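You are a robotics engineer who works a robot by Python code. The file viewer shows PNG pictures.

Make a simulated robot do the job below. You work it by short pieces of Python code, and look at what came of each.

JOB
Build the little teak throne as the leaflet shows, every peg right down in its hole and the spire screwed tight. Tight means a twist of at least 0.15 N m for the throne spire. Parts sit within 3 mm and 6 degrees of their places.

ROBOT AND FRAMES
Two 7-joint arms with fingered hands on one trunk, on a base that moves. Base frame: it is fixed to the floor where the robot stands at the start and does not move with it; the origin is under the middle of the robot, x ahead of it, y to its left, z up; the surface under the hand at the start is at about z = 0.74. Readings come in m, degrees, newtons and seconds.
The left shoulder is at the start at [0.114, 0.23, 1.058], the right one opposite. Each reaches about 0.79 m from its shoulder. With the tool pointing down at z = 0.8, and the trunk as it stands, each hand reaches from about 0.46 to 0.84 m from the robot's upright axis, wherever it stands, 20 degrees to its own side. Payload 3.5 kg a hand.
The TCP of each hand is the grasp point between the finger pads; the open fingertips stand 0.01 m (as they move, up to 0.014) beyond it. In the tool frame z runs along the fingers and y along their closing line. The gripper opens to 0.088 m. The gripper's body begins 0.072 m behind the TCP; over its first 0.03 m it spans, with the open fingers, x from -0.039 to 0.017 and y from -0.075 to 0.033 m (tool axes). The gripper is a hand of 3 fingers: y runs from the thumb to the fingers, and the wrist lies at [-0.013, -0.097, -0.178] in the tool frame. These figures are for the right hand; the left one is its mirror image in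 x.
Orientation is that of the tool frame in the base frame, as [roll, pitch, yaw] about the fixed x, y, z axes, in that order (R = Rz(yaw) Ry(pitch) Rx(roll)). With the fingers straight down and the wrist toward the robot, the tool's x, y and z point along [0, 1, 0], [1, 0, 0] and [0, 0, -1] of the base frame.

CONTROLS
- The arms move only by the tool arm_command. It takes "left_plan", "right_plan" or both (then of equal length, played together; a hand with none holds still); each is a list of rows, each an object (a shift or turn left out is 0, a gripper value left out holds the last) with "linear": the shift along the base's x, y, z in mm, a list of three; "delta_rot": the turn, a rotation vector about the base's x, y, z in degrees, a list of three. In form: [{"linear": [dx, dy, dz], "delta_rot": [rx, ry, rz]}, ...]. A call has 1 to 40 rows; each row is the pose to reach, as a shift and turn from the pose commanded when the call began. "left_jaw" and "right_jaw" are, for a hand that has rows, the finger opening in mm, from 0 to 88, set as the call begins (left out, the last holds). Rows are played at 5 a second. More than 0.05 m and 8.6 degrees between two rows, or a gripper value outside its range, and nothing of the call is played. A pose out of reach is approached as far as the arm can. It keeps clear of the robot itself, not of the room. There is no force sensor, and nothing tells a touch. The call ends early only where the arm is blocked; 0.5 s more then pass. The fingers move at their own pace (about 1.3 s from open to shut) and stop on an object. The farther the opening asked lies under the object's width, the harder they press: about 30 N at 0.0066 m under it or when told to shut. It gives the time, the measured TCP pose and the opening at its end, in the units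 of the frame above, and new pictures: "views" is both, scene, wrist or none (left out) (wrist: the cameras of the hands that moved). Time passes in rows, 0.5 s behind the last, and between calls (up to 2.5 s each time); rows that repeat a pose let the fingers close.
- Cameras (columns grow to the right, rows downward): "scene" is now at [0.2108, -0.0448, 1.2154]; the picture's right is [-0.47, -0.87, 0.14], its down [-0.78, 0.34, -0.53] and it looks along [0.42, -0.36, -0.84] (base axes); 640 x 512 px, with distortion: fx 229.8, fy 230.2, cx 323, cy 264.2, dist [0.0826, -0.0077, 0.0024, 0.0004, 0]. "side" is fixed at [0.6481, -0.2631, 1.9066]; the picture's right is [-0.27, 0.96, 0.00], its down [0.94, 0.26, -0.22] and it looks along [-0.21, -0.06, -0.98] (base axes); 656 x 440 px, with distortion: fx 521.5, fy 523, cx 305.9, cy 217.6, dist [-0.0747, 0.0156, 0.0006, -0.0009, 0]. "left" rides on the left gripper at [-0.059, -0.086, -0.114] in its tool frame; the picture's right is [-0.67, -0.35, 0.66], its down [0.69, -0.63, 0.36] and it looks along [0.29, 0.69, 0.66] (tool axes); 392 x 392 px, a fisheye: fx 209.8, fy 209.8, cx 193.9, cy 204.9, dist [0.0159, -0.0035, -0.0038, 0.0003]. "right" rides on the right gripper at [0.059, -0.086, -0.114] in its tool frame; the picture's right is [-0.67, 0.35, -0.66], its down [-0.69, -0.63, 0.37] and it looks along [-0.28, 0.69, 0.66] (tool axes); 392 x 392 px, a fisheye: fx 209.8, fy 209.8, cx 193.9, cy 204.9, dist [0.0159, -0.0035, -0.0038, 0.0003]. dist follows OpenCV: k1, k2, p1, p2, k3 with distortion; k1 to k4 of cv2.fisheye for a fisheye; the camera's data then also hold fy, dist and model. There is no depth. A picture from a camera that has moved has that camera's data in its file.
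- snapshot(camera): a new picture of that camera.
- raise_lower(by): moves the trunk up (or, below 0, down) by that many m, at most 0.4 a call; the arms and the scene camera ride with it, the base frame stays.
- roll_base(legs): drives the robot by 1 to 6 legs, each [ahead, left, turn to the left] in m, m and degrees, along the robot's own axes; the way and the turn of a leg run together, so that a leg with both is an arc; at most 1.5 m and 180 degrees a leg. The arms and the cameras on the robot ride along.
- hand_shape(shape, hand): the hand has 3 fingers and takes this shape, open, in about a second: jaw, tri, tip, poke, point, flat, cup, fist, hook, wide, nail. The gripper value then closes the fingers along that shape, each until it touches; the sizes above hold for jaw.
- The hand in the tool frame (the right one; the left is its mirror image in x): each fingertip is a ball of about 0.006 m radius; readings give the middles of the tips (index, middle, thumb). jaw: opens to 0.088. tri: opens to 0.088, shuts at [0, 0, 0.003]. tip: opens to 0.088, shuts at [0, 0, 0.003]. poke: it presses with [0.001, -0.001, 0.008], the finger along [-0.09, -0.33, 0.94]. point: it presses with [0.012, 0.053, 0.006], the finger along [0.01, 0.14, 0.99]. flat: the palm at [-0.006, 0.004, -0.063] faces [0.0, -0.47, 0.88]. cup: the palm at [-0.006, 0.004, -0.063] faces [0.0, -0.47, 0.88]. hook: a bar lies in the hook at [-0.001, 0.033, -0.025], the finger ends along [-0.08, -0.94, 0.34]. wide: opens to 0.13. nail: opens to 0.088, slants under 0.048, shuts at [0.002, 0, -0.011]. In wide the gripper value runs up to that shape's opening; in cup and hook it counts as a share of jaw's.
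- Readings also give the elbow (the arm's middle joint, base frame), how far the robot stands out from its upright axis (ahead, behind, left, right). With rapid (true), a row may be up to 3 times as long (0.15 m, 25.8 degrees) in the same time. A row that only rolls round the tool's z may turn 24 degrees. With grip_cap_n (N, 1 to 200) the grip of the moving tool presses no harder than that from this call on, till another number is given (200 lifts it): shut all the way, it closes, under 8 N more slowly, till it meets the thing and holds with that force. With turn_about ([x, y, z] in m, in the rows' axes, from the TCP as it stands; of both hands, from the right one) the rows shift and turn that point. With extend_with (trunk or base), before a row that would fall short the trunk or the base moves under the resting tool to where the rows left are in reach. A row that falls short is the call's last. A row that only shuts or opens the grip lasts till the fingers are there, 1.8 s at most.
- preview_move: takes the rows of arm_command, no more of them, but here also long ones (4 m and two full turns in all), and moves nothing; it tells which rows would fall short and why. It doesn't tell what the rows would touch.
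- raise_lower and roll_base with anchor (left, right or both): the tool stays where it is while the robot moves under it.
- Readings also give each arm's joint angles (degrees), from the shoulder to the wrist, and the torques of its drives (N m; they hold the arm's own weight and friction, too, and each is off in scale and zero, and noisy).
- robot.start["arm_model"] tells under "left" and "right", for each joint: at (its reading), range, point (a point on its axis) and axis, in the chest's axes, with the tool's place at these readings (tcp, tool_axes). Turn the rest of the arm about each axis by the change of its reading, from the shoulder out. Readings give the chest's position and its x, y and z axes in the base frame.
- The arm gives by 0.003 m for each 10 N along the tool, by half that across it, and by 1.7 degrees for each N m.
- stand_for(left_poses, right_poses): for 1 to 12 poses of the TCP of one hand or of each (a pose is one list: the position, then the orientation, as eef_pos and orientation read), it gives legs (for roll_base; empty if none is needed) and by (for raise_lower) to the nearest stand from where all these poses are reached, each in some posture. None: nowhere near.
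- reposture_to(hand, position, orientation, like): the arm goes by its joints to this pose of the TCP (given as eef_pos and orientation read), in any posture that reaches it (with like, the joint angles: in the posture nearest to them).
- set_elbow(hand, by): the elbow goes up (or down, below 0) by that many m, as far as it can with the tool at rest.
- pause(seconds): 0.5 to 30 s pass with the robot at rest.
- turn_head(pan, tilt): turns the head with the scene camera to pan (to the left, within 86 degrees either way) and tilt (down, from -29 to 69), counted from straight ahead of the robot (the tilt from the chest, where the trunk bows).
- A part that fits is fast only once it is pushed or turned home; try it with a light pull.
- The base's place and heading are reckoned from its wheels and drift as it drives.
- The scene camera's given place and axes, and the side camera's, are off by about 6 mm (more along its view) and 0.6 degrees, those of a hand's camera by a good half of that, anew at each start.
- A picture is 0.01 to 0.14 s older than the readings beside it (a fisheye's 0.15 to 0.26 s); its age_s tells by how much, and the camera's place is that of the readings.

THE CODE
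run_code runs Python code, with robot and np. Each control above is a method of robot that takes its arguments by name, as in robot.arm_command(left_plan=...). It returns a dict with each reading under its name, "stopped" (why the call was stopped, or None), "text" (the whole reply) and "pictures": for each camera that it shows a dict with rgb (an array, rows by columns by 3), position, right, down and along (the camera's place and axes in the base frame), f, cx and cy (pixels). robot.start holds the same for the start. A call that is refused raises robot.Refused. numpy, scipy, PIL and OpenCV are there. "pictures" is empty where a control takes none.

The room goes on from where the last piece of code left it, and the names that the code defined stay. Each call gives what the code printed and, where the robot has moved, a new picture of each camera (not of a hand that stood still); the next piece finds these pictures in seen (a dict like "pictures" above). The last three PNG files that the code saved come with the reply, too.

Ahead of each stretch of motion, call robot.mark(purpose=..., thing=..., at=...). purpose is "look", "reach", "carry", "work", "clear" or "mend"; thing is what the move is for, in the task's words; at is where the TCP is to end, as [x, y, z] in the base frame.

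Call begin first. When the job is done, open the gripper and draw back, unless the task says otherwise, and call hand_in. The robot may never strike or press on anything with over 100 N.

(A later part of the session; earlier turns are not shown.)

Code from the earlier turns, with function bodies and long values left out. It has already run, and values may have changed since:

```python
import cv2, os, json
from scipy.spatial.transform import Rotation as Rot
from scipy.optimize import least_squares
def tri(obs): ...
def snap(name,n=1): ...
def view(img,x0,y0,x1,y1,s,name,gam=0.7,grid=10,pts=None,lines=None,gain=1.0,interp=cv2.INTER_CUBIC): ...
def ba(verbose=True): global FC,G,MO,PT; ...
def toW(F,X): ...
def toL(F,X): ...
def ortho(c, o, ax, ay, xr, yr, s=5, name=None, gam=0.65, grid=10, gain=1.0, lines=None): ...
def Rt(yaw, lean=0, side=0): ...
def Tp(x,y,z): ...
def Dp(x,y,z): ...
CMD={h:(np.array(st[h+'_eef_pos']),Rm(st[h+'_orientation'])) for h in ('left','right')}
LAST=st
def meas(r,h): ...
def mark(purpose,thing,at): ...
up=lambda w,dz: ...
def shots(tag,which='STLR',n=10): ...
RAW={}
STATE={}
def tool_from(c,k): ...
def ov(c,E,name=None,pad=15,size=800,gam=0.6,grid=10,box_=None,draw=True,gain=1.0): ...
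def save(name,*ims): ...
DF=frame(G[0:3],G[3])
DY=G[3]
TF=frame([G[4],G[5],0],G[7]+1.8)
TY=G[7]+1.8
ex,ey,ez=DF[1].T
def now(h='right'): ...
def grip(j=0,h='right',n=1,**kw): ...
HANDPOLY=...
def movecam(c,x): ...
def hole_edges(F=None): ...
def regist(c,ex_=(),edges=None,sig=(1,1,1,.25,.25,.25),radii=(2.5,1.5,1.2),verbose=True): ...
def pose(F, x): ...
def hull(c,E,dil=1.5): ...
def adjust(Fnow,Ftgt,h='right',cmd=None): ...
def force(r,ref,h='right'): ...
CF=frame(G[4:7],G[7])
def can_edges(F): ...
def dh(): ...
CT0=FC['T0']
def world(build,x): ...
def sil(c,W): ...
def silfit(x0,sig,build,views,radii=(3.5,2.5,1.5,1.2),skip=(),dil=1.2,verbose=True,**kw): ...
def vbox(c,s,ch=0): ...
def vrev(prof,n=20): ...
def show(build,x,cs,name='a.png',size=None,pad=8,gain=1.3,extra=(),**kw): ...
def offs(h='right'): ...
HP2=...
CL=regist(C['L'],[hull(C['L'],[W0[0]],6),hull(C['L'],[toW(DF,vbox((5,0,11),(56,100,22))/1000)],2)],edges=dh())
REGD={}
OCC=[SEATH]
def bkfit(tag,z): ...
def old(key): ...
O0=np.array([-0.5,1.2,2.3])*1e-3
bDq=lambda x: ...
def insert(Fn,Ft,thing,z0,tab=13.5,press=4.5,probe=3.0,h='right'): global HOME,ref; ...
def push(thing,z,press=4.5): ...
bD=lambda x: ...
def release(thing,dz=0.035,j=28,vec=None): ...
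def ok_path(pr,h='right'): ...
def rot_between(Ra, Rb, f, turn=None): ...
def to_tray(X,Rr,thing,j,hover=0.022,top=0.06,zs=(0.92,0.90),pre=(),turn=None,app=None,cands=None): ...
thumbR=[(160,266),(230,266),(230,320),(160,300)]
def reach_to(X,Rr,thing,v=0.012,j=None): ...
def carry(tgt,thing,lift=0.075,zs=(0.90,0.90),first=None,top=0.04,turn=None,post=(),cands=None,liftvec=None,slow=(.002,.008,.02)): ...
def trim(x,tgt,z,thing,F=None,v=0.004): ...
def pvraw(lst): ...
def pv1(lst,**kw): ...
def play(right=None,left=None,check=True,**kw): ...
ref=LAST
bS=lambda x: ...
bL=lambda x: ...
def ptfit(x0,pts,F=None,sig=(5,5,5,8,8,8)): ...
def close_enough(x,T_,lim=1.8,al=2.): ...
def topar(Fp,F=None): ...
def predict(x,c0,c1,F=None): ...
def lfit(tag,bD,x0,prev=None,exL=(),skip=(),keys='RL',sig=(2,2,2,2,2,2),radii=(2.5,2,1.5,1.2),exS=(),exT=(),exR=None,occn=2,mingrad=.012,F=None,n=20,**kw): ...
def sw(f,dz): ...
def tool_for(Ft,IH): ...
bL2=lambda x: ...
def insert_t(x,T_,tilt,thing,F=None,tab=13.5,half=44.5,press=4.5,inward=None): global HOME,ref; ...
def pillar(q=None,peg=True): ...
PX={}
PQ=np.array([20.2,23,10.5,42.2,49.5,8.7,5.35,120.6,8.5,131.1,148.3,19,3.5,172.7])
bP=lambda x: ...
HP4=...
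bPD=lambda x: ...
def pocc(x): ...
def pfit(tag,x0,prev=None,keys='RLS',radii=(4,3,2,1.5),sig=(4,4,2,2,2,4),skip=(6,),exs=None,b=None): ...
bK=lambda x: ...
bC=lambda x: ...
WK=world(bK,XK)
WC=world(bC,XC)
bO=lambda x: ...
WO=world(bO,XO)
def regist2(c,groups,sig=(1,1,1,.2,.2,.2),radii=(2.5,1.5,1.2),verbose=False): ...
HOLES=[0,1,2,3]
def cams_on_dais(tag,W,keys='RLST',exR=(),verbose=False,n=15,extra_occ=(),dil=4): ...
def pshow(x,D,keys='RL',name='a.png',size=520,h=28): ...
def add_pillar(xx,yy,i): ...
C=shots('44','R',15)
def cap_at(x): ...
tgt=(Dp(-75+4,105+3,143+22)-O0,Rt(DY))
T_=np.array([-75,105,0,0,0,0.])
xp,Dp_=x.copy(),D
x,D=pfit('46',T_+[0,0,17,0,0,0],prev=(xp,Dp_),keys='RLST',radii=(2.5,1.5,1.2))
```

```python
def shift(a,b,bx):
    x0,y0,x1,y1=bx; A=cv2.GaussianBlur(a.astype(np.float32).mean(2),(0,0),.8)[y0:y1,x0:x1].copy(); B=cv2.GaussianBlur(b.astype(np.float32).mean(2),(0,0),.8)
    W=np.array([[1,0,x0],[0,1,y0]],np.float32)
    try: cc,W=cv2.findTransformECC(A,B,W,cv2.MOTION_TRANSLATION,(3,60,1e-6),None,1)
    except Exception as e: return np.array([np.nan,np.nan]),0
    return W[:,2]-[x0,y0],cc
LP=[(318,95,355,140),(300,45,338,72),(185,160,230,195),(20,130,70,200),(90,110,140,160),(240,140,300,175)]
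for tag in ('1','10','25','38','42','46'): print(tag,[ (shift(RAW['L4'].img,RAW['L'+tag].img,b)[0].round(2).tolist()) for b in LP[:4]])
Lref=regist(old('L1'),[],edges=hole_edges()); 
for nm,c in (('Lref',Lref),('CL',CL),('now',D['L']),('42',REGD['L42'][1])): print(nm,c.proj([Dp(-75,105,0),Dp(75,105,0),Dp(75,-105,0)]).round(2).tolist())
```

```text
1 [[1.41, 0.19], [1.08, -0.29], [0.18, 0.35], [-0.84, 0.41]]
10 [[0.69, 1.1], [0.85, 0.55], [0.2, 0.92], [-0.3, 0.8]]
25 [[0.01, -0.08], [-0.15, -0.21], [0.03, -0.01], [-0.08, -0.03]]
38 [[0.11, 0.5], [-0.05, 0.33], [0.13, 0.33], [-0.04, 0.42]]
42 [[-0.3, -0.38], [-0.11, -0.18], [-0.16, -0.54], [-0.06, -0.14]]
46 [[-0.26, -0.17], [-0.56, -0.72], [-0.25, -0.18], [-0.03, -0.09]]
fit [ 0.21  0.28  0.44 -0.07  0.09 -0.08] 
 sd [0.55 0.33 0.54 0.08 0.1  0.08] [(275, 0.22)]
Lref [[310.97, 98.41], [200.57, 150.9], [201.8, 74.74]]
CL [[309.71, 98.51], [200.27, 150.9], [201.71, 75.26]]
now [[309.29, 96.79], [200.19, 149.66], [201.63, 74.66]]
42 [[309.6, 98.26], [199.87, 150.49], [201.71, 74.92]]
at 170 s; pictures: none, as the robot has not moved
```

```python
LEAF3=[tri([(FC[k],np.array(v,float)) for k,v in o.items()])[0] for o in ({'S0':(316.8,86.6),'R0':(192,108),'L0':(316,99.5)},{'S0':(316.6,228.6),'T0':(308,287),'R0':(88,188),'L0':(365,216)},{'S0':(131.6,239.2),'R0':(35.5,74.5),'L0':(225.5,281)})]
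ln=np.cross(LEAF3[0]-LEAF3[1],LEAF3[2]-LEAF3[1]); ln/=np.linalg.norm(ln)
def onleaf(c,uv): d=c.ray(uv)[0]; return c.p+d*((LEAF3[1]-c.p)@ln/(d@ln))
Sref=regist(old('S1'),[],edges=hole_edges()+can_edges(CF),verbose=False)
def mk(c,lst):
    o=[]
    for u,v,h,z in lst: o.append(((u-h,v-h,u+h,v+h),onleaf(c,(u,v)) if z is None else c.onz((u,v),z)[0]))
    return o
PAT={'L':(Lref,mk(Lref,[(340,122,12,.757),(326,68,10,.75),(311,55,9,.76),(200,182,11,.752),(196,172,9,.768),(342,110,9,.765),(45,165,16,None),(115,130,16,None),(162,132,16,None),(70,125,14,None),(150,160,12,None),(15,165,13,None),(205,235,10,.743),(168,95,10,None)])),
     'S':(Sref,mk(Sref,[(128,330,8,.765),(190,341,8,.755),(226,338,8,.755),(279,321,8,.765),(76,407,9,.743),(134,234,7,None),(160,213,12,None),(284,211,14,None),(122,124,16,None),(185,122,14,None),(240,127,14,None),(142,176,14,None),(198,176,13,None),(248,178,13,None),(100,76,16,None),(180,86,14,None),(368,320,9,.755),(278,243,6,.78)]))}
def regpatch(c,k,verbose=False,occ=()):
    ref,pt=PAT[k]; X=[];U=[]
    for bx,P3 in pt:
        ctr=np.array([(bx[0]+bx[2])/2,(bx[1]+bx[3])/2]); g=c.proj(P3)[0]-ref.proj(P3)[0]
        A=cv2.GaussianBlur(np.sqrt(ref.img.astype(np.float32).mean(2)),(0,0),.7)[bx[1]:bx[3],max(0,bx[0]):bx[2]].copy(); B=cv2.GaussianBlur(np.sqrt(c.img.astype(np.float32).mean(2)),(0,0),.7)
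        W=np.array([[1,0,max(0,bx[0])+g[0]],[0,1,bx[1]+g[1]]],np.float32)
        try: cc,W=cv2.findTransformECC(A,B,W,cv2.MOTION_TRANSLATION,(3,60,1e-6),None,1)
        except Exception: continue
        s_=W[:,2]-[max(0,bx[0]),bx[1]]
        if cc>0.93 and np.abs(s_-g).max()<3: X.append(P3); U.append(ref.proj(P3)[0]+s_)
    X=np.array(X);U=np.array(U)
    s=least_squares(lambda x:np.r_[(movecam(c,x).proj(X)-U).ravel()/.15,x/np.array([1,1,1,.2,.2,.2])],np.zeros(6),loss='cauchy',f_scale=1.5)
    if verbose: print(k,len(X),s.x.round(2),np.round(np.median(np.abs(s.fun[:-6]))*.15,2))
    return movecam(c,s.x)
_cod=cams_on_dais
def cams_on_dais(tag,W,keys='RLST',exR=(),verbose=False,n=15,extra_occ=(),dil=4):
    C=shots(tag,keys,n); out={}
    for k in keys:
        c=C[k]
        if k=='T': cc=CT0.copy(); cc.img=c.img
        elif k in PAT: cc=regpatch(c,k,verbose)
        else:
            base=[hull(c,[w_],dil) for w_ in list(W)+list(extra_occ)]+([HP2,HANDPOLY]+list(exR) if k=='R' else [])
            hs=[hull(c,[w_],1.5) for w_ in OCC]; step=hull(c,[toW(DF,vbox((-115,0,-28),(40,76,22))/1000)],3)
            g=[([dh()[i] for i in HOLES],base+hs),(sil(c,WK),base+hs[:1]+hs[2:]),(sil(c,WC[1:]),base+hs[1:]),(sil(c,WO[1:]),base+hs+[step,hull(c,WO[:1],1.5)])]
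            cc=regist2(c,g,verbose=verbose)
        out[k]=cc; REGD[k+tag]=(c.nom,cc)
    return out
D=cams_on_dais('46',pocc(x),keys='RLS',verbose=True,n=30)
for k in 'LS': print(D[k].proj([Dp(-75,105,0)]))
x2=silfit(x,[2,2,2,1,1,3],bPD,[(D['L'],[]),(D['S'],[[(0,200),(90,200),(90,280),(0,280)],hull(D['S'],[OCC[2]],1)])],radii=(2,1.5,1.2),mingrad=.012,skip=(6,))
x3=silfit(x2,[2,2,2,1,1,3],bPD,[(D['R'],[HP4]),(D['L'],[]),(D['S'],[[(0,200),(90,200),(90,280),(0,280)],hull(D['S'],[OCC[2]],1)])],radii=(2,1.5,1.2),mingrad=.012,skip=(6,))
pshow(x2,D,'RLS')
```

```text
fit [-0.84 -0.43 -0.35 -0.09  0.31 -0.2 ] 
 sd [0.81 0.75 0.83 0.14 0.14 0.13] [(142, 0.47)]
L 8 [ 0.12  0.61  2.39 -0.04  0.18 -0.21] 0.1
S 10 [-0.97 -0.2   0.46  0.01 -0.05  0.07] 0.11
[[309.6285  98.2746]]
[[142.6573 314.2562]]
fit [-73.46 105.03  19.82  -0.1    0.14  -2.78]
fit [-73.97 103.5   19.17  -1.09   0.47  -4.41]
at 170 s; pictures: a.png
```

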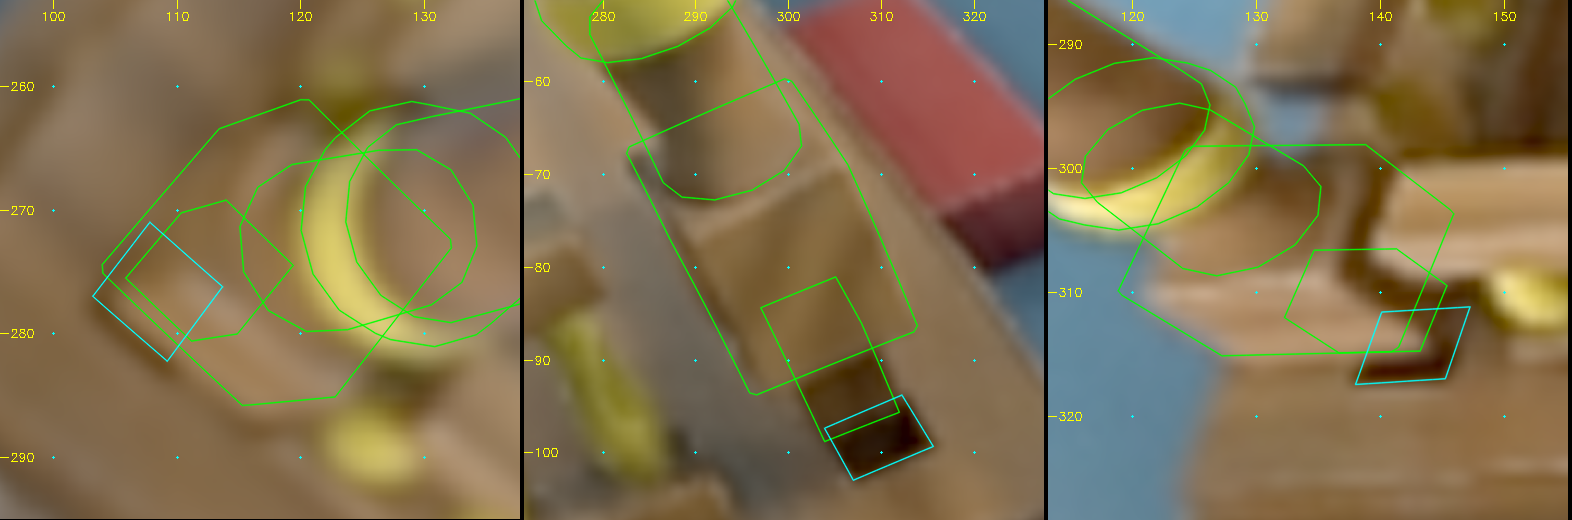

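```python
x=np.array([-73.5,104.9,19.5,-.2,.1,-1.6])
ok=insert(pose(DF,x),pose(DF,T_),'pillar',x[2],probe=2.5,press=4)
x,D=pfit('47',T_+[0,0,0 if ok else 13.5,0,0,0],keys='LS',radii=(2.5,1.5,1.2),skip=(6,7)) if False else (None,None)
def pfit(tag,x0,prev=None,keys='LS',radii=(4,3,2,1.5),sig=(4,4,2,2,2,4),skip=(6,),exs=None,b=None):
    D=cams_on_dais(tag,pocc(x0),keys=''.join(sorted(set('R'+keys))),dil=4,n=20)
    if prev is not None: x0=predict(prev[0][:6],prev[1]['R'],D['R']); print('pred',x0.round(2))
    p,Rr=tool_from(RAW['R'+tag],'R'); tp=np.array(LAST['right_fingertips'])
    fing=[p+np.vstack([t_+vrev([(.0075,.007),(.009,-.01)],8),t_+vrev([(.012,-.04)],8)+[0,np.sign(t_[1])*.018,0]])@Rr.T for t_ in tp]
    vs=[]
    for k in keys:
        c=D[k]; d0=np.linalg.norm(pose(DF,x0)[0][:2]-c.p[:2])
        front=[w_ for w_ in OCC if np.linalg.norm(w_[:,:2]-c.p[:2],axis=1).min()<d0-0.012]
        vs.append((c,[hull(c,[f_],1.) for f_ in fing+front]+([HP4] if k=='R' else [])+list((exs or {}).get(k,[]))))
    x=silfit(x0,sig,b or bPD,vs,radii=radii,mingrad=.012,skip=skip); return x,D
x,D=pfit('47',T_+[0,0,0 if ok else 13.5,0,0,0],keys='LS',radii=(2.5,1.5,1.2),skip=(6,7))
pshow(x,D,'RLS')
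```

```text
t=171.2 right pos [0.4726 0.1159 0.9349] err [-2.2  0.5  4.9] rot [-0.24 -0.11 -0.18] w 13.4 tq [10.77, 5.52, 3.88, -1.75, 0.11, 0.14, -0.09] stop None
probe F [-0.44  0.37 -4.36 -0.23  0.06 -0.14] dz 1.3
BLOCKED
fit [-75.44 104.64  13.43   0.04   0.25  -3.2 ]
at 171 s; pictures: scene, right, side, a.png
```

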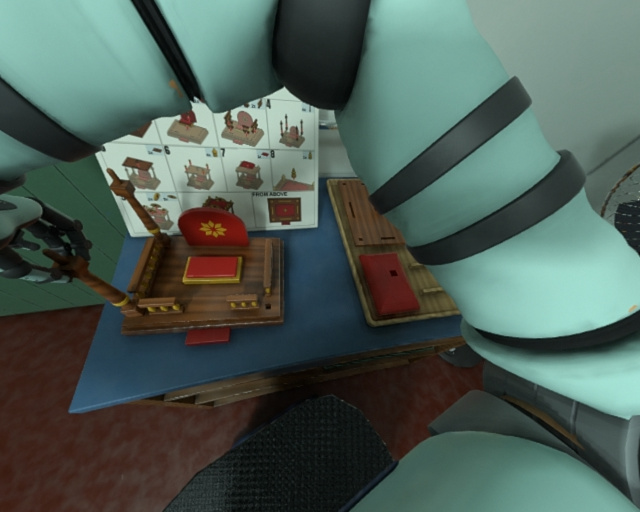

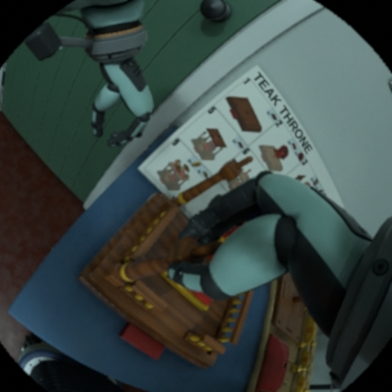

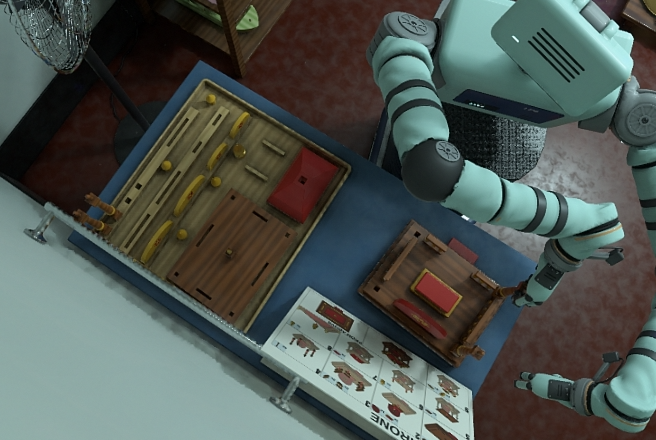

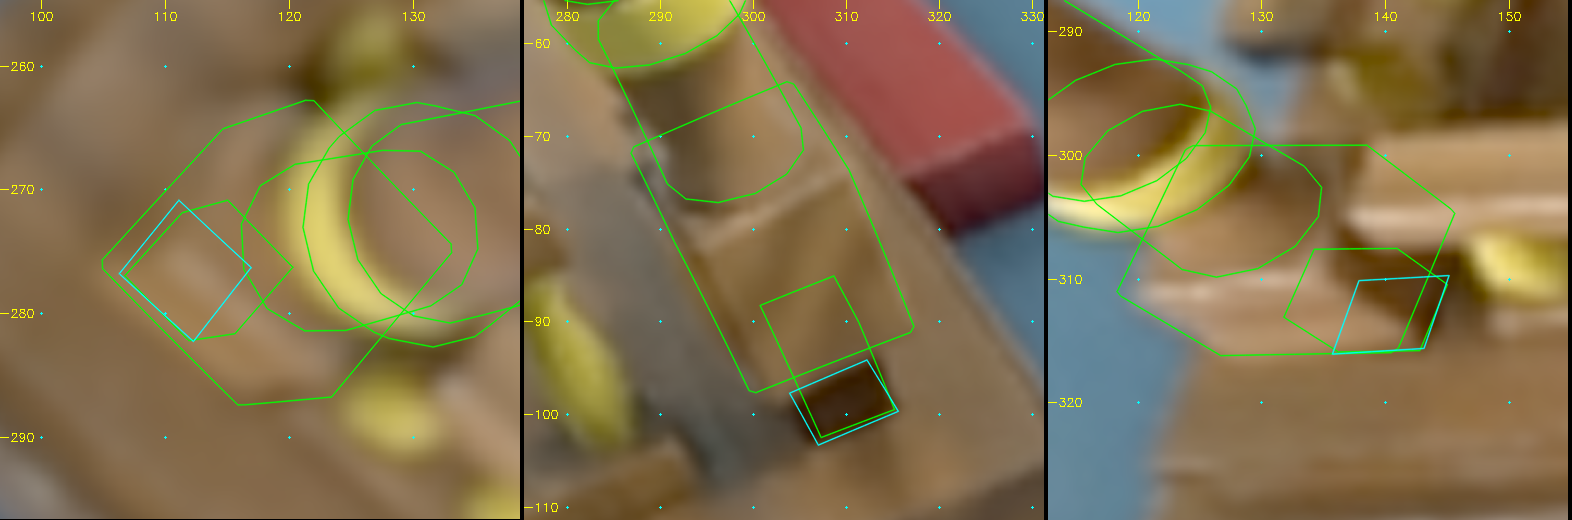

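```python
def reseat(x,T_,thing,F=None,unload=2.4,over=1.25,down=3.0,keep=(4,)):
    F=F or DF; Fn=pose(F,x); T_=np.array(T_,float); t0=T_.copy(); t0[2]=x[2]
    def sw(f,dz):
        t=x+f*(t0-x); t[2]+=dz; return adjust(Fn,pose(F,t))
    pr=[sw(0,unload),sw(.5,unload+.2),sw(1,unload),sw(over,unload-.9),sw(1.0,unload-down*.6),sw(1.0,unload-down-.8)]
    mark('mend',thing,pr[-1][0]); r=play(right=pr); Fz=force(r,ref); print('F',Fz); return Fz[2]>-3.0
ok=reseat(x,T_,'pillar')
x,D=pfit('48',T_+[0,0,11 if ok else 13.5,0,0,0],keys='LS',radii=(2.5,1.5,1.2),skip=(6,7))
pshow(x,D,'LS',size=450)
```

```text
t=172.6 right pos [0.4739 0.1184 0.9344] err [-0.9  2.2  5.7] rot [ 0.03 -0.15 -0.07] w 13.4 tq [8.57, 3.88, 3.0, -1.3, 0.33, 0.41, -0.16] stop None
F [ 0.35  2.36 -9.46 -0.42  0.   -0.13]
fit [-75.09 105.2   13.49  -0.52   0.09  -2.12]
at 173 s; pictures: scene, right, side, a.png
```

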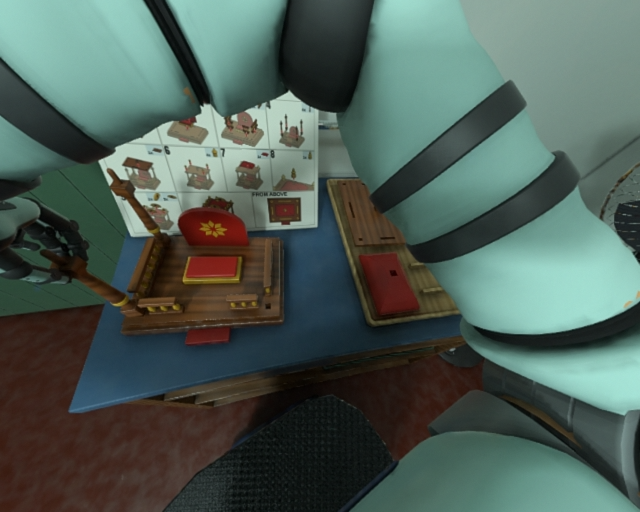

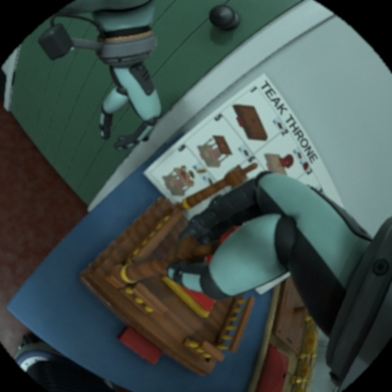

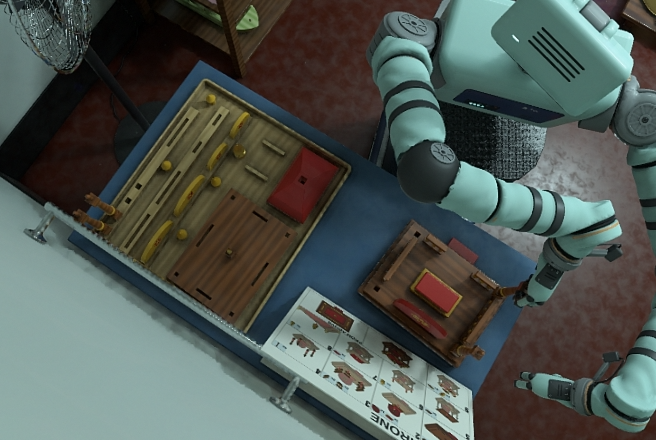

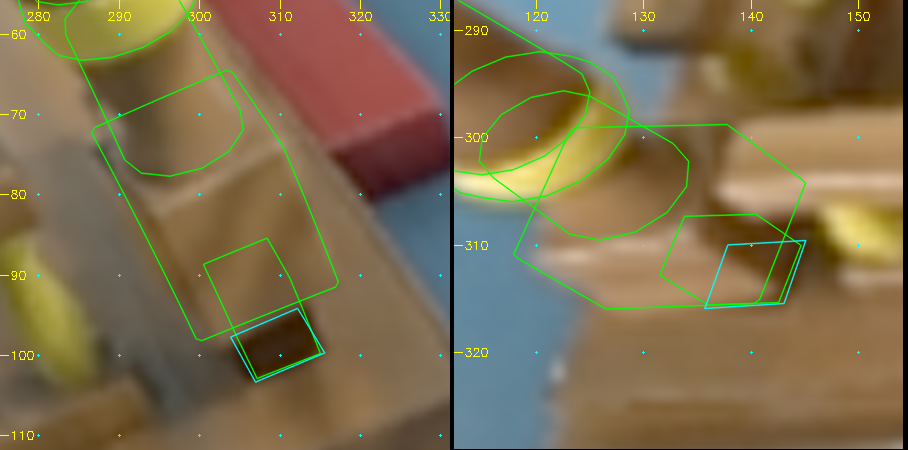

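```python
cL=snap('left',80); cR=snap('right',60); cT=snap('side',8)
bx=(296,84,322,110)
ims=[view(im,*bx,20,None,gam=.5,gain=1.6,grid=5) for im in (RAW['L46'].img,RAW['L47'].img,cL.img)]; save('a.png',*ims)
CT=CT0.copy(); CT.img=cT.img; D['R'].img=cR.img
save('b.png',view(cR.img,95,255,145,305,12,None,gam=.6,gain=1.8,grid=5),ov(CT,sil(CT,world(bPD,x)),size=600,pad=6))
xs_=[silfit(x,[2,2,.2,1,1,5],bPD,v,radii=(2,1.5,1.2),mingrad=.012,skip=(6,)) for v in ([(D['L'],[])],[(D['S'],[[(0,200),(90,200),(90,280),(0,280)],hull(D['S'],[OCC[2]],1)])],[(CT,[[(520,260),(560,260),(560,310),(518,310)]])])]
```

```text
fit [-75.84 105.74  13.53  -0.38   0.73  -7.53]
fit [-75.29 104.23  13.49  -1.4    0.29   2.75]
fit [-75.83 105.25  13.5   -0.98   0.45  -2.96]
at 173 s; pictures: a.png, b.png
```

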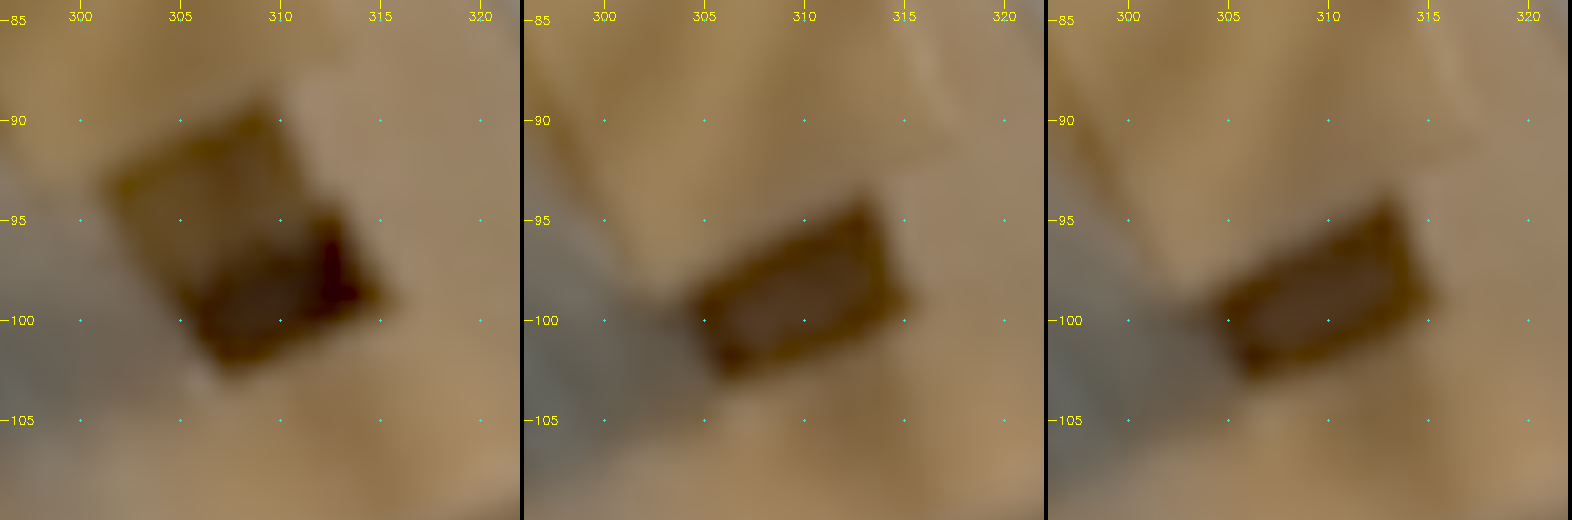

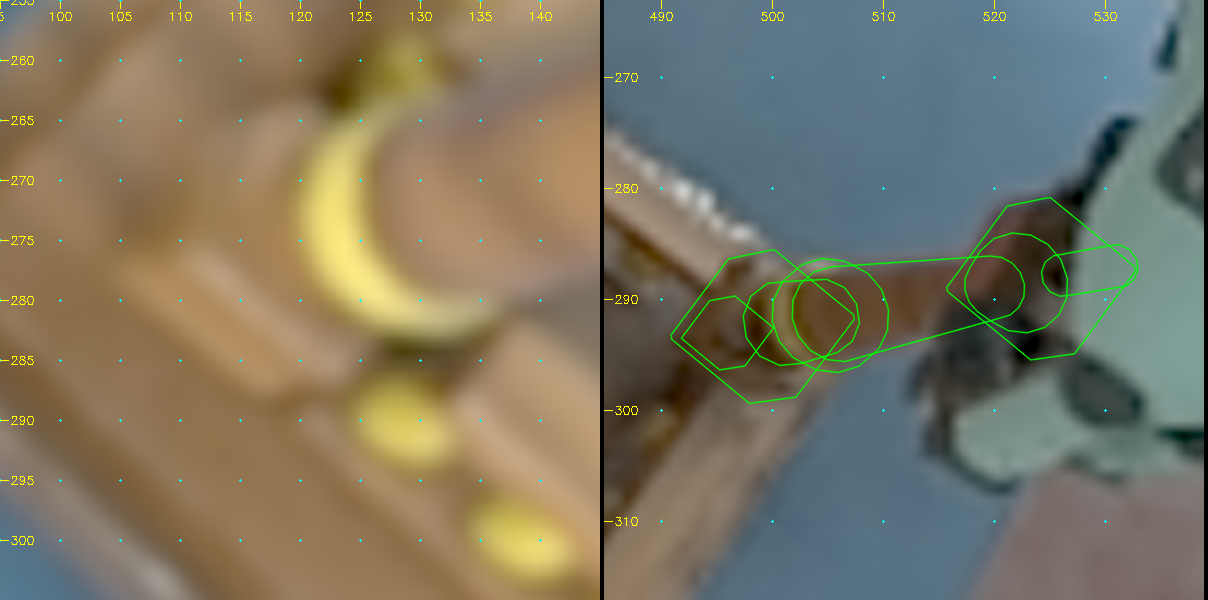

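```python
c0=CMD['right']; w=(c0[0]+[0,0,0.006],c0[1]); mark('mend','pillar',w[0])
r=play(right=[(c0[0]+[0,0,0.004],c0[1]),w]); print(force(r,ref))
def pfit3(tag,x0,exs=None,keys='LST',**kw):
    x,D=pfit(tag,x0,keys=keys,radii=(2.5,1.5,1.2),exs=exs,**kw)
    xl=silfit(x,[2,.2,.5,.2,.5,1.],bPD,[(D['L'],[hull(D['L'],[w_],1) for w_ in OCC if np.linalg.norm(w_[:,:2]-D['L'].p[:2],axis=1).min()<np.linalg.norm(pose(DF,x)[0][:2]-D['L'].p[:2])-.012])],radii=(1.5,1.2),mingrad=.012,skip=(6,))
    return x,D
EXS={'S':[[(0,200),(90,200),(90,280),(0,280)]],'T':[[(520,260),(560,260),(560,310),(518,310)]]}
x,D=pfit3('49',T_+[0,0,16,0,0,0],EXS)
pshow(x,D,'LS',size=500); save('b.png',view(D['L'].img,*bx,20,None,gam=.5,gain=1.6,grid=5))
```

```text
t=173.2 right pos [0.4724 0.1178 0.9355] err [-2.4  1.6  0.8] rot [-0.08  0.19 -0.08] w 13.3 tq [12.7, 6.01, 5.23, -2.29, -0.43, -0.21, 0.03] stop None
[-1.24  1.6   0.12 -0.35 -0.22 -0.25]
fit [-75.26 104.45  13.15  -0.78   0.18   4.11]
fit [-75.5  104.56  12.85  -0.73   0.15   3.98]
at 173 s; pictures: scene, side, a.png, b.png
```

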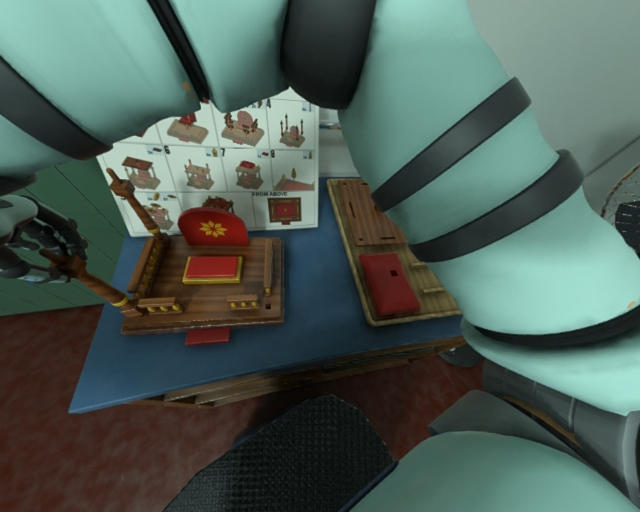

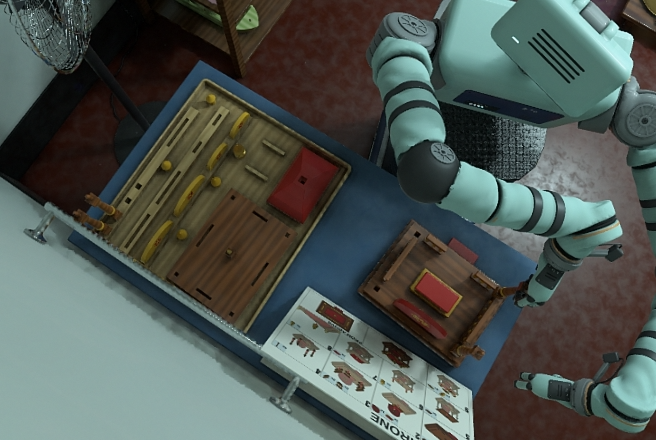

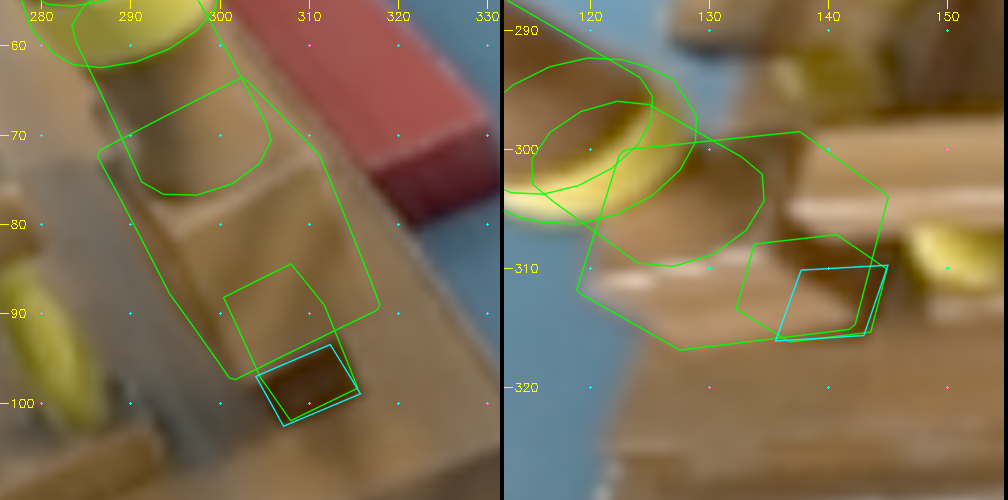

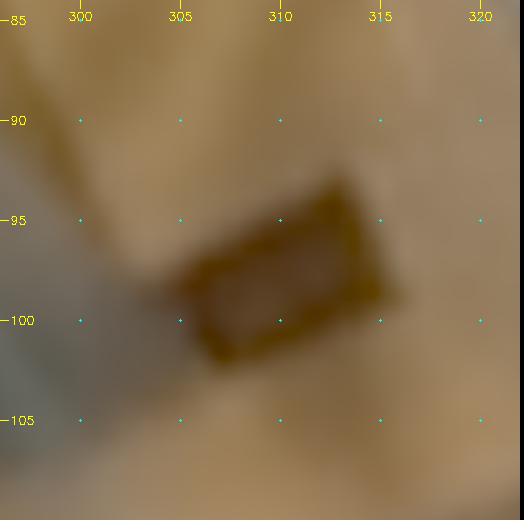

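```python
import inspect
print(PQ, EXS if 'EXS' in globals() else None)
pshow(x,D,'RLS',size=480)
```

```text
[ 20.2   23.    10.5   42.2   49.5    8.7    5.35 120.6    8.5  131.1  148.3   19.     3.5  172.7 ] {'S': [[(0, 200), (90, 200), (90, 280), (0, 280)]], 'T': [[(520, 260), (560, 260), (560, 310), (518, 310)]]}
at 173 s; pictures: a.png
```

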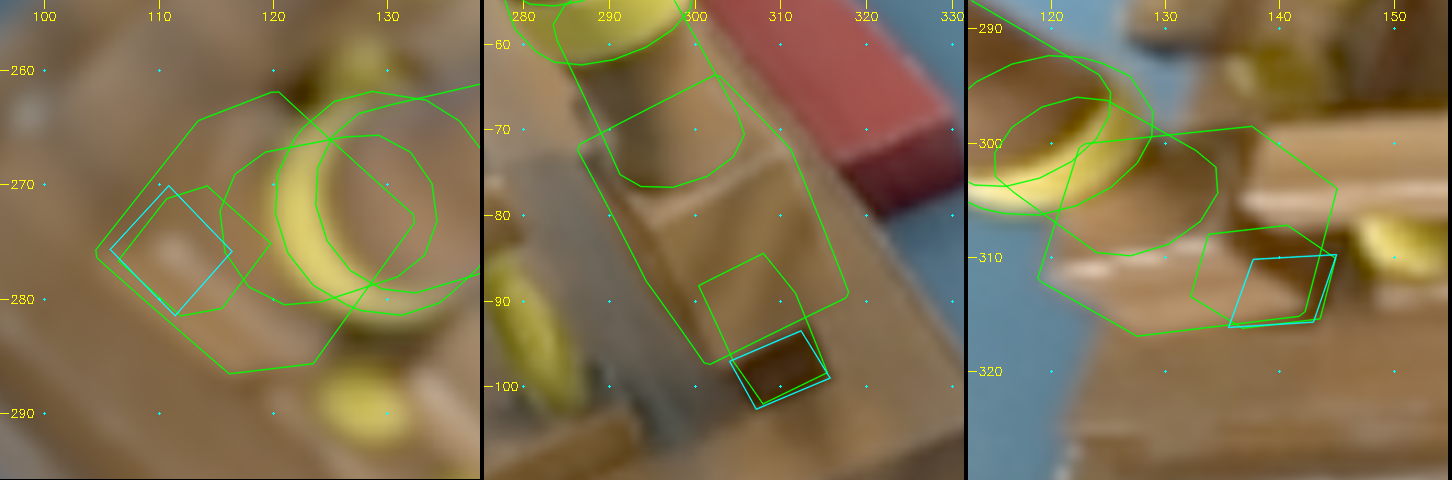

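```python
c=D['L']
save('a.png',view(c.img,280,55,335,115,12,None,gam=.6,gain=1.5),view(D['R'].img,90,245,145,305,12,None,gam=.6,gain=1.5))
print(c.p, toL(DF,c.p)*1000)
```

```text
[0.5587 0.2802 0.9382] [-57.6719 291.3824 157.7482]
at 173 s; pictures: a.png
```

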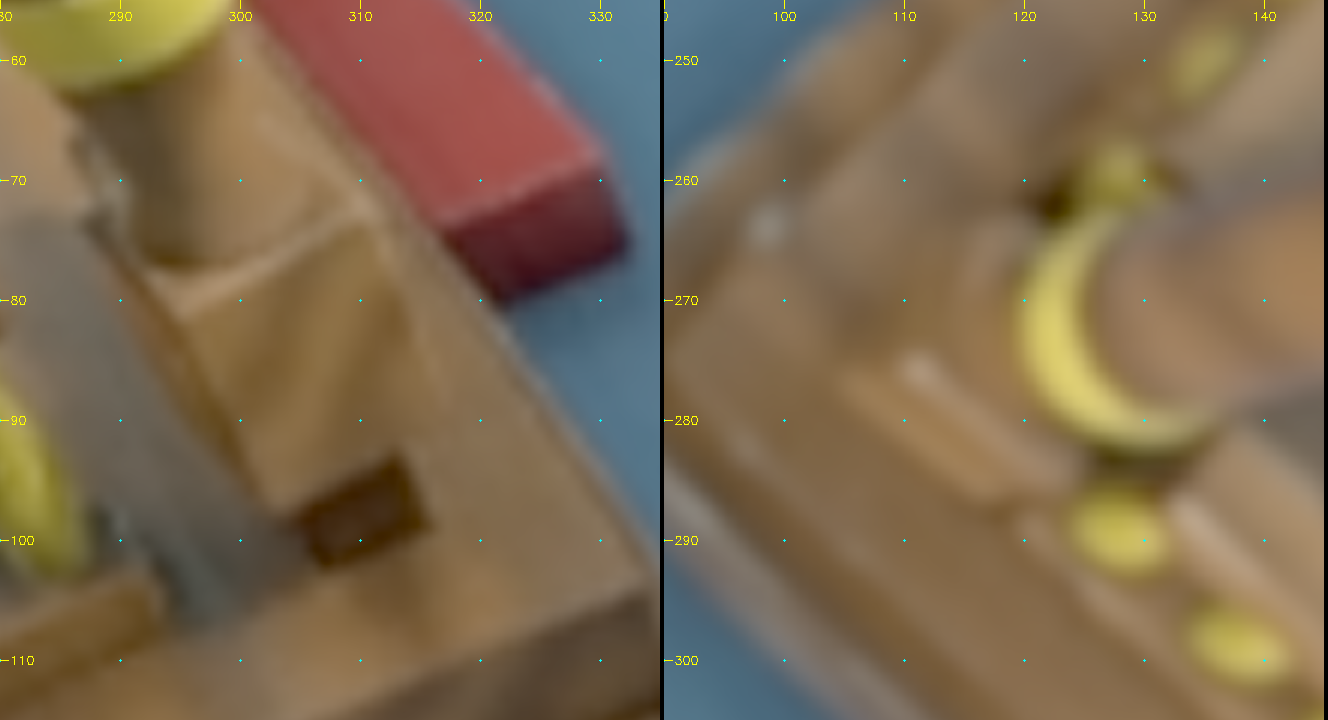

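```python
xe=np.array([-75.4,104.55,13.2,-0.6,0.15,2.8])
w=adjust(pose(DF,xe),pose(DF,[-75,105,16.5,0,0,0]))
mark('mend','pillar',w[0])
r=play(right=[up(CMD['right'],0.002),w])
print(force(r,ref), now()[0], CMD['right'][0])
x,D=pfit3('50',[-75,105,16.5,0,0,0],EXS)
pshow(x,D,'RLS',size=500)
save('b.png',view(D['L'].img,280,55,335,115,12,None,gam=.6,gain=1.5))
```

```text
t=174.0 right pos [0.4735 0.1171 0.941 ] err [-1.   2.1  3. ] rot [-0.08  0.11  0.23] w 12.7 tq [11.82, 6.06, 5.08, -2.61, -0.48, -0.22, 0.01] stop None
[ 0.33  2.2  -0.73 -0.4  -0.04 -0.25] [0.4745 0.1167 0.9416] [0.4745 0.115  0.938 ]
fit [-74.87 104.25  17.79  -0.25   0.23  -2.97]
fit [-75.11 104.27  17.72  -0.23   0.39  -3.18]
at 174 s; pictures: scene, right, side, a.png, b.png
```

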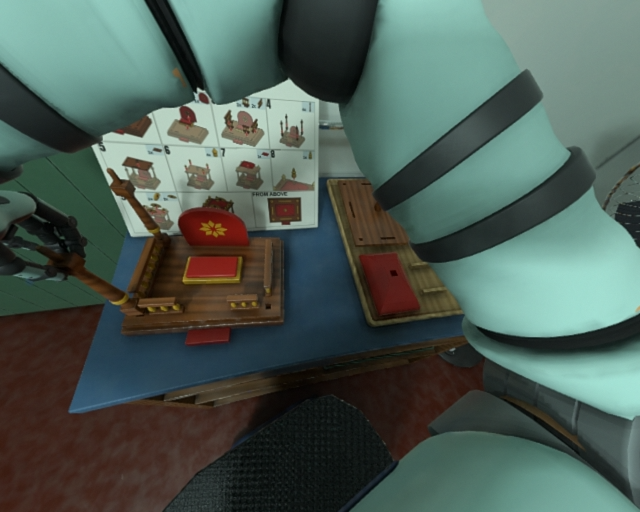

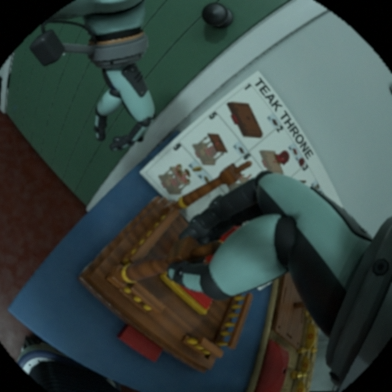

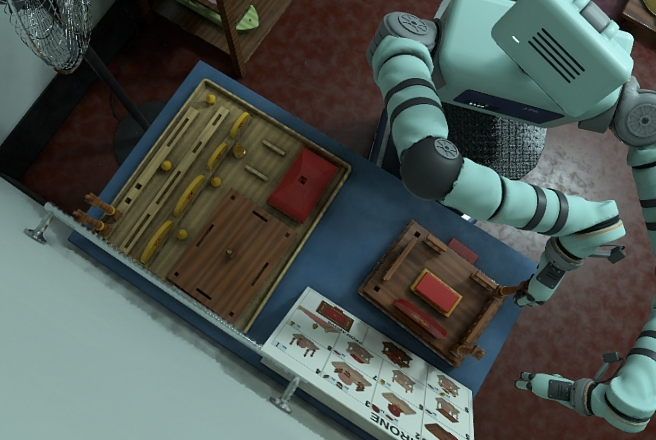

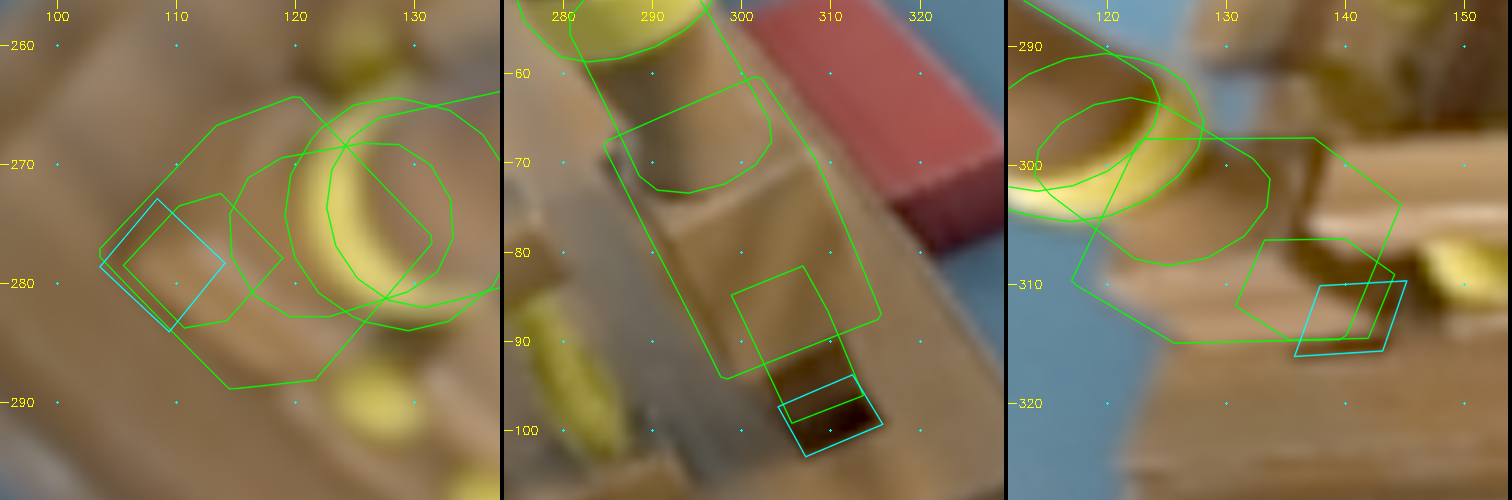

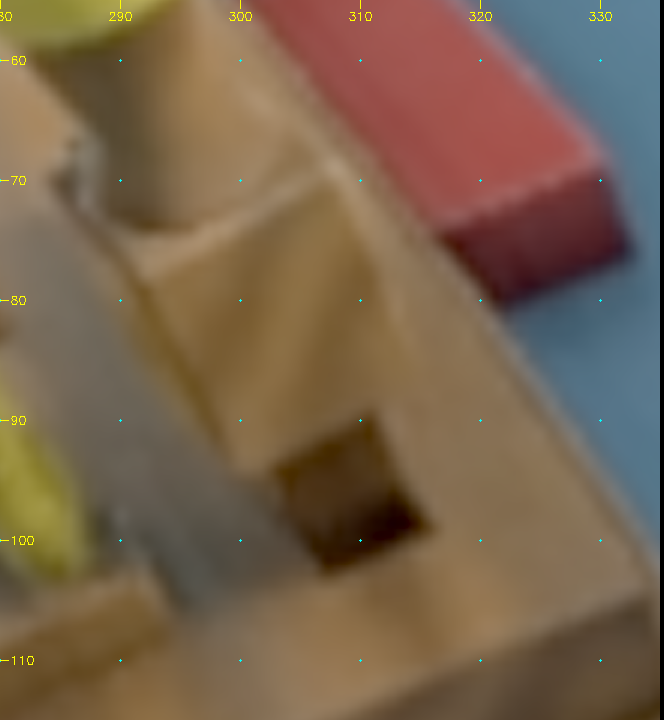

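```python
for t in ['45','46','47','48','49','50']:
    if t in STATE and 'R'+t in RAW:
        r_,cm=STATE[t]; p1,R1=tool_from(RAW['R'+t],'R'); p2,R2=meas(r_,'right')
        ft=lambda p,R_: toL(DF,p+R_@np.array([0,0,.143]))*1000
        print(t,'cmd',ft(*cm['right']).round(1),'cam',ft(p1,R1).round(1),'read',ft(p2,R2).round(1),'yaw',np.round(Rot.from_matrix(R1@Rt(DY).T).as_rotvec(degrees=True),2))
L49=REGD['L49'][1]; L50=REGD['L50'][1]
ims=[]
for c,z in ((L49,13.5),(L50,18.)):
    ims.append(ortho(c,Dp(-75,105,z+23),ex,ey,(-20,20),(-20,20),s=12,grid=5,gain=1.5))
ims.append(ortho(L50,Dp(-75,105,0),ex,ey,(-20,20),(-20,20),s=12,grid=5,gain=1.5))
save('a.png',*ims)
ims=[]
for t in ('49','50'):
    ims.append(view(RAW['R'+t].img,70,225,170,335,7,None,gam=.6,gain=1.5))
save('b.png',*ims)
```

```text
45 cmd [-70.1 107.1  19.7] cam [-72.3 107.6  22.3] read [-71.4 106.7  22. ] yaw [-0.27 -0.1   0.22]
46 cmd [-69.4 105.   15.1] cam [-69.3 106.   17.3] read [-71.3 104.1  18.6] yaw [-0.94  0.28  3.32]
47 cmd [-70.8 105.2   6.6] cam [-71.5 105.4  11.2] read [-72.6 104.3  11.4] yaw [-0.96  0.2   4.76]
48 cmd [-70.4 105.8   5.2] cam [-71.9 108.8  10. ] read [-71.8 107.7  10.9] yaw [-0.84 -0.05  8.1 ]
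49 cmd [-70.4 105.8  11.2] cam [-74.  108.2  12.3] read [-73.6 106.   12. ] yaw [-0.72  0.23  8.05]
50 cmd [-69.9 106.   14.5] cam [-70.7 107.3  18.2] read [-71.8 107.3  17.5] yaw [-0.38 -0.17  5.59]
at 174 s; pictures: a.png, b.png
```

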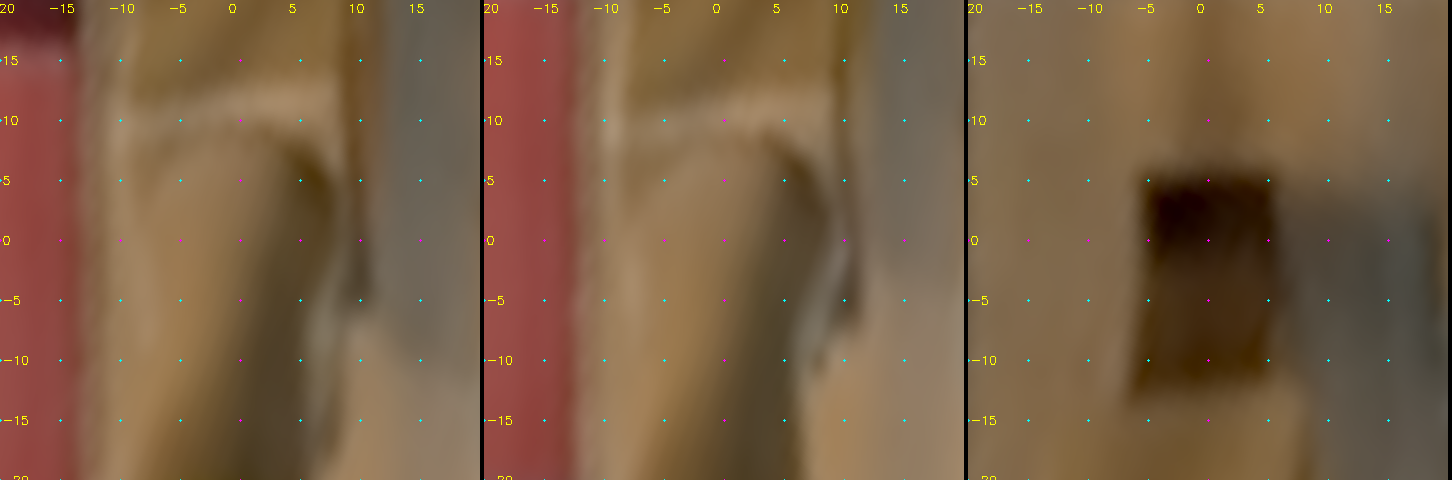

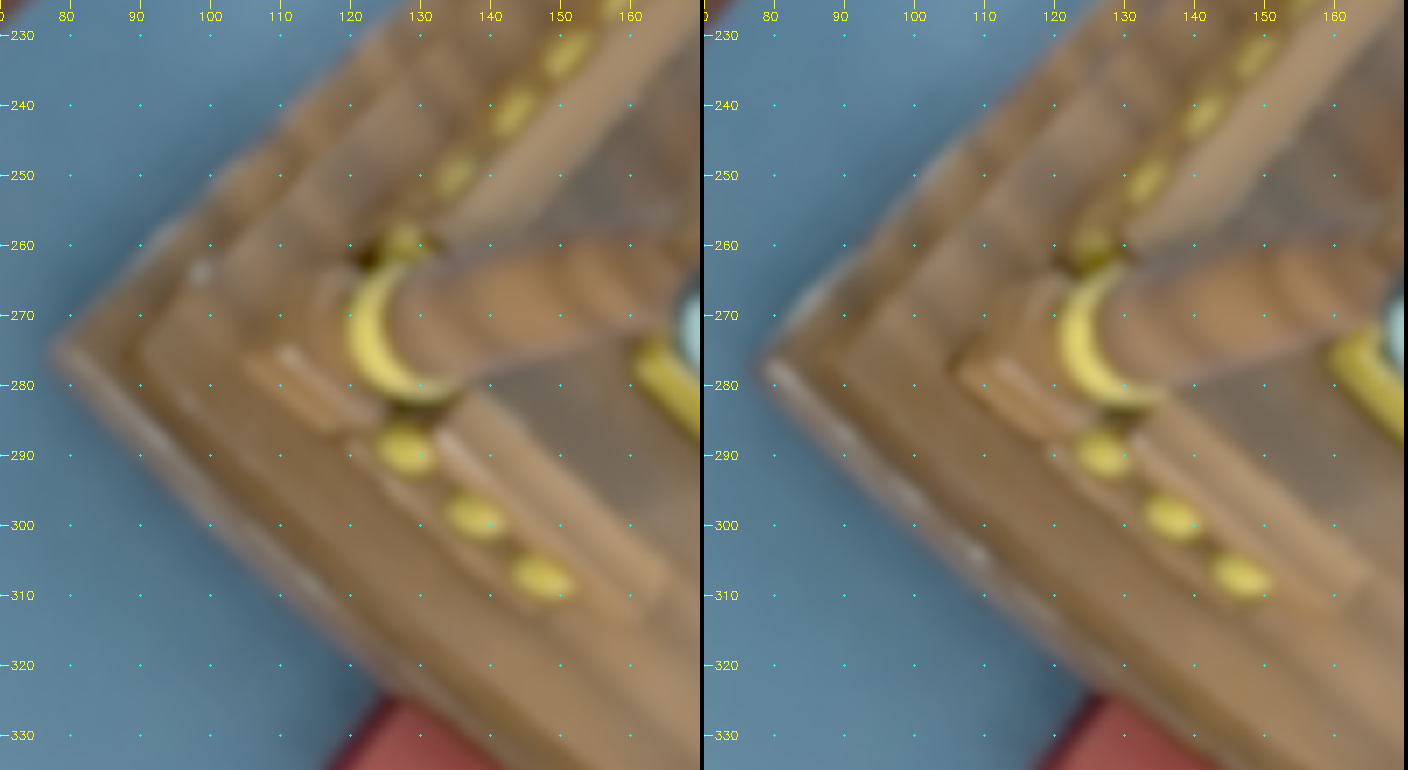

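```python
from scipy.ndimage import gaussian_filter1d as g1
def edge_line(c,o,ax,ay,u,v0,half=2.5,sign=0,ch=None):
    # edge running along ax near ay=v0; returns offset at u=0 and slope (deg)
    us=np.linspace(u[0],u[1],15); vs=np.arange(v0-half,v0+half,.05); out=[]
    im=np.sqrt(np.asarray(c.img,np.float32).mean(2) if ch is None else np.asarray(c.img,np.float32)[...,ch])
    for uu in us:
        X=np.array(o)+uu*np.array(ax)/1000+vs[:,None]*np.array(ay)/1000; m=c.proj(X).astype(np.float32)
        from scipy.ndimage import map_coordinates as mc
        pr=mc(im,[m[:,1],m[:,0]],order=3); d=g1(pr,6,order=1,mode='nearest'); d=np.abs(d) if sign==0 else sign*d
        out.append(vs[np.argmax(d)])
    out=np.array(out); a,b=np.polyfit(us,out,1); return round(b,2),round(np.degrees(np.arctan(a)),1),round(np.std(out-(a*us+b)),2)
for nm,c,z in (('49',L49,13.5),('50',L50,18.)):
    print(nm,'top',edge_line(c,Dp(-75,105,z+23),ex,ey,(-6,7),11.5,sign=-1),'bottom',edge_line(c,Dp(-75,105,z),ex,ey,(-3,3),10.5,sign=-1),'hole',edge_line(c,Dp(-75,105,0),ex,ey,(-3,3.5),5.3,sign=1))
    print('  dais left edge',edge_line(c,Dp(-75,105,0),ex,ey,(-8,12),20,half=5))
ims=[]
for t in ('50',):
    c=REGD['R'+t][1]
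    ims.append(ortho(c,Dp(-75,105,18),ex,ey,(-25,25),(-25,25),s=10,grid=5,gain=1.5))
    ims.append(ortho(c,Dp(-75,105,41),ex,ey,(-25,25),(-25,25),s=10,grid=5,gain=1.5))
    ims.append(ortho(REGD['S'+t][1],Dp(-75,105,18),ex,ey,(-25,25),(-25,25),s=10,grid=5,gain=2))
save('a.png',*ims)
print(toL(DF,c.p)*1000)
cT=REGD['T50'][1]
save('b.png',ortho(cT,Dp(-75,105,41),ex,ey,(-30,30),(-30,30),s=10,grid=5,gain=2),ortho(L50,Dp(-75,105,0),ex,ey,(-30,30),(-20,40),s=10,grid=5,gain=1.5))
```

```text
49 top (np.float64(12.5), np.float64(7.8), np.float64(0.17)) bottom (np.float64(11.26), np.float64(8.1), np.float64(0.09)) hole (np.float64(5.77), np.float64(1.2), np.float64(0.14))
  dais left edge (np.float64(22.34), np.float64(0.5), np.float64(0.16))
50 top (np.float64(11.77), np.float64(9.3), np.float64(0.15)) bottom (np.float64(10.06), np.float64(7.9), np.float64(0.05)) hole (np.float64(5.32), np.float64(5.6), np.float64(0.05))
  dais left edge (np.float64(22.37), np.float64(1.1), np.float64(0.2))
[-153.7812  160.2363  270.9917]
at 174 s; pictures: a.png, b.png
```

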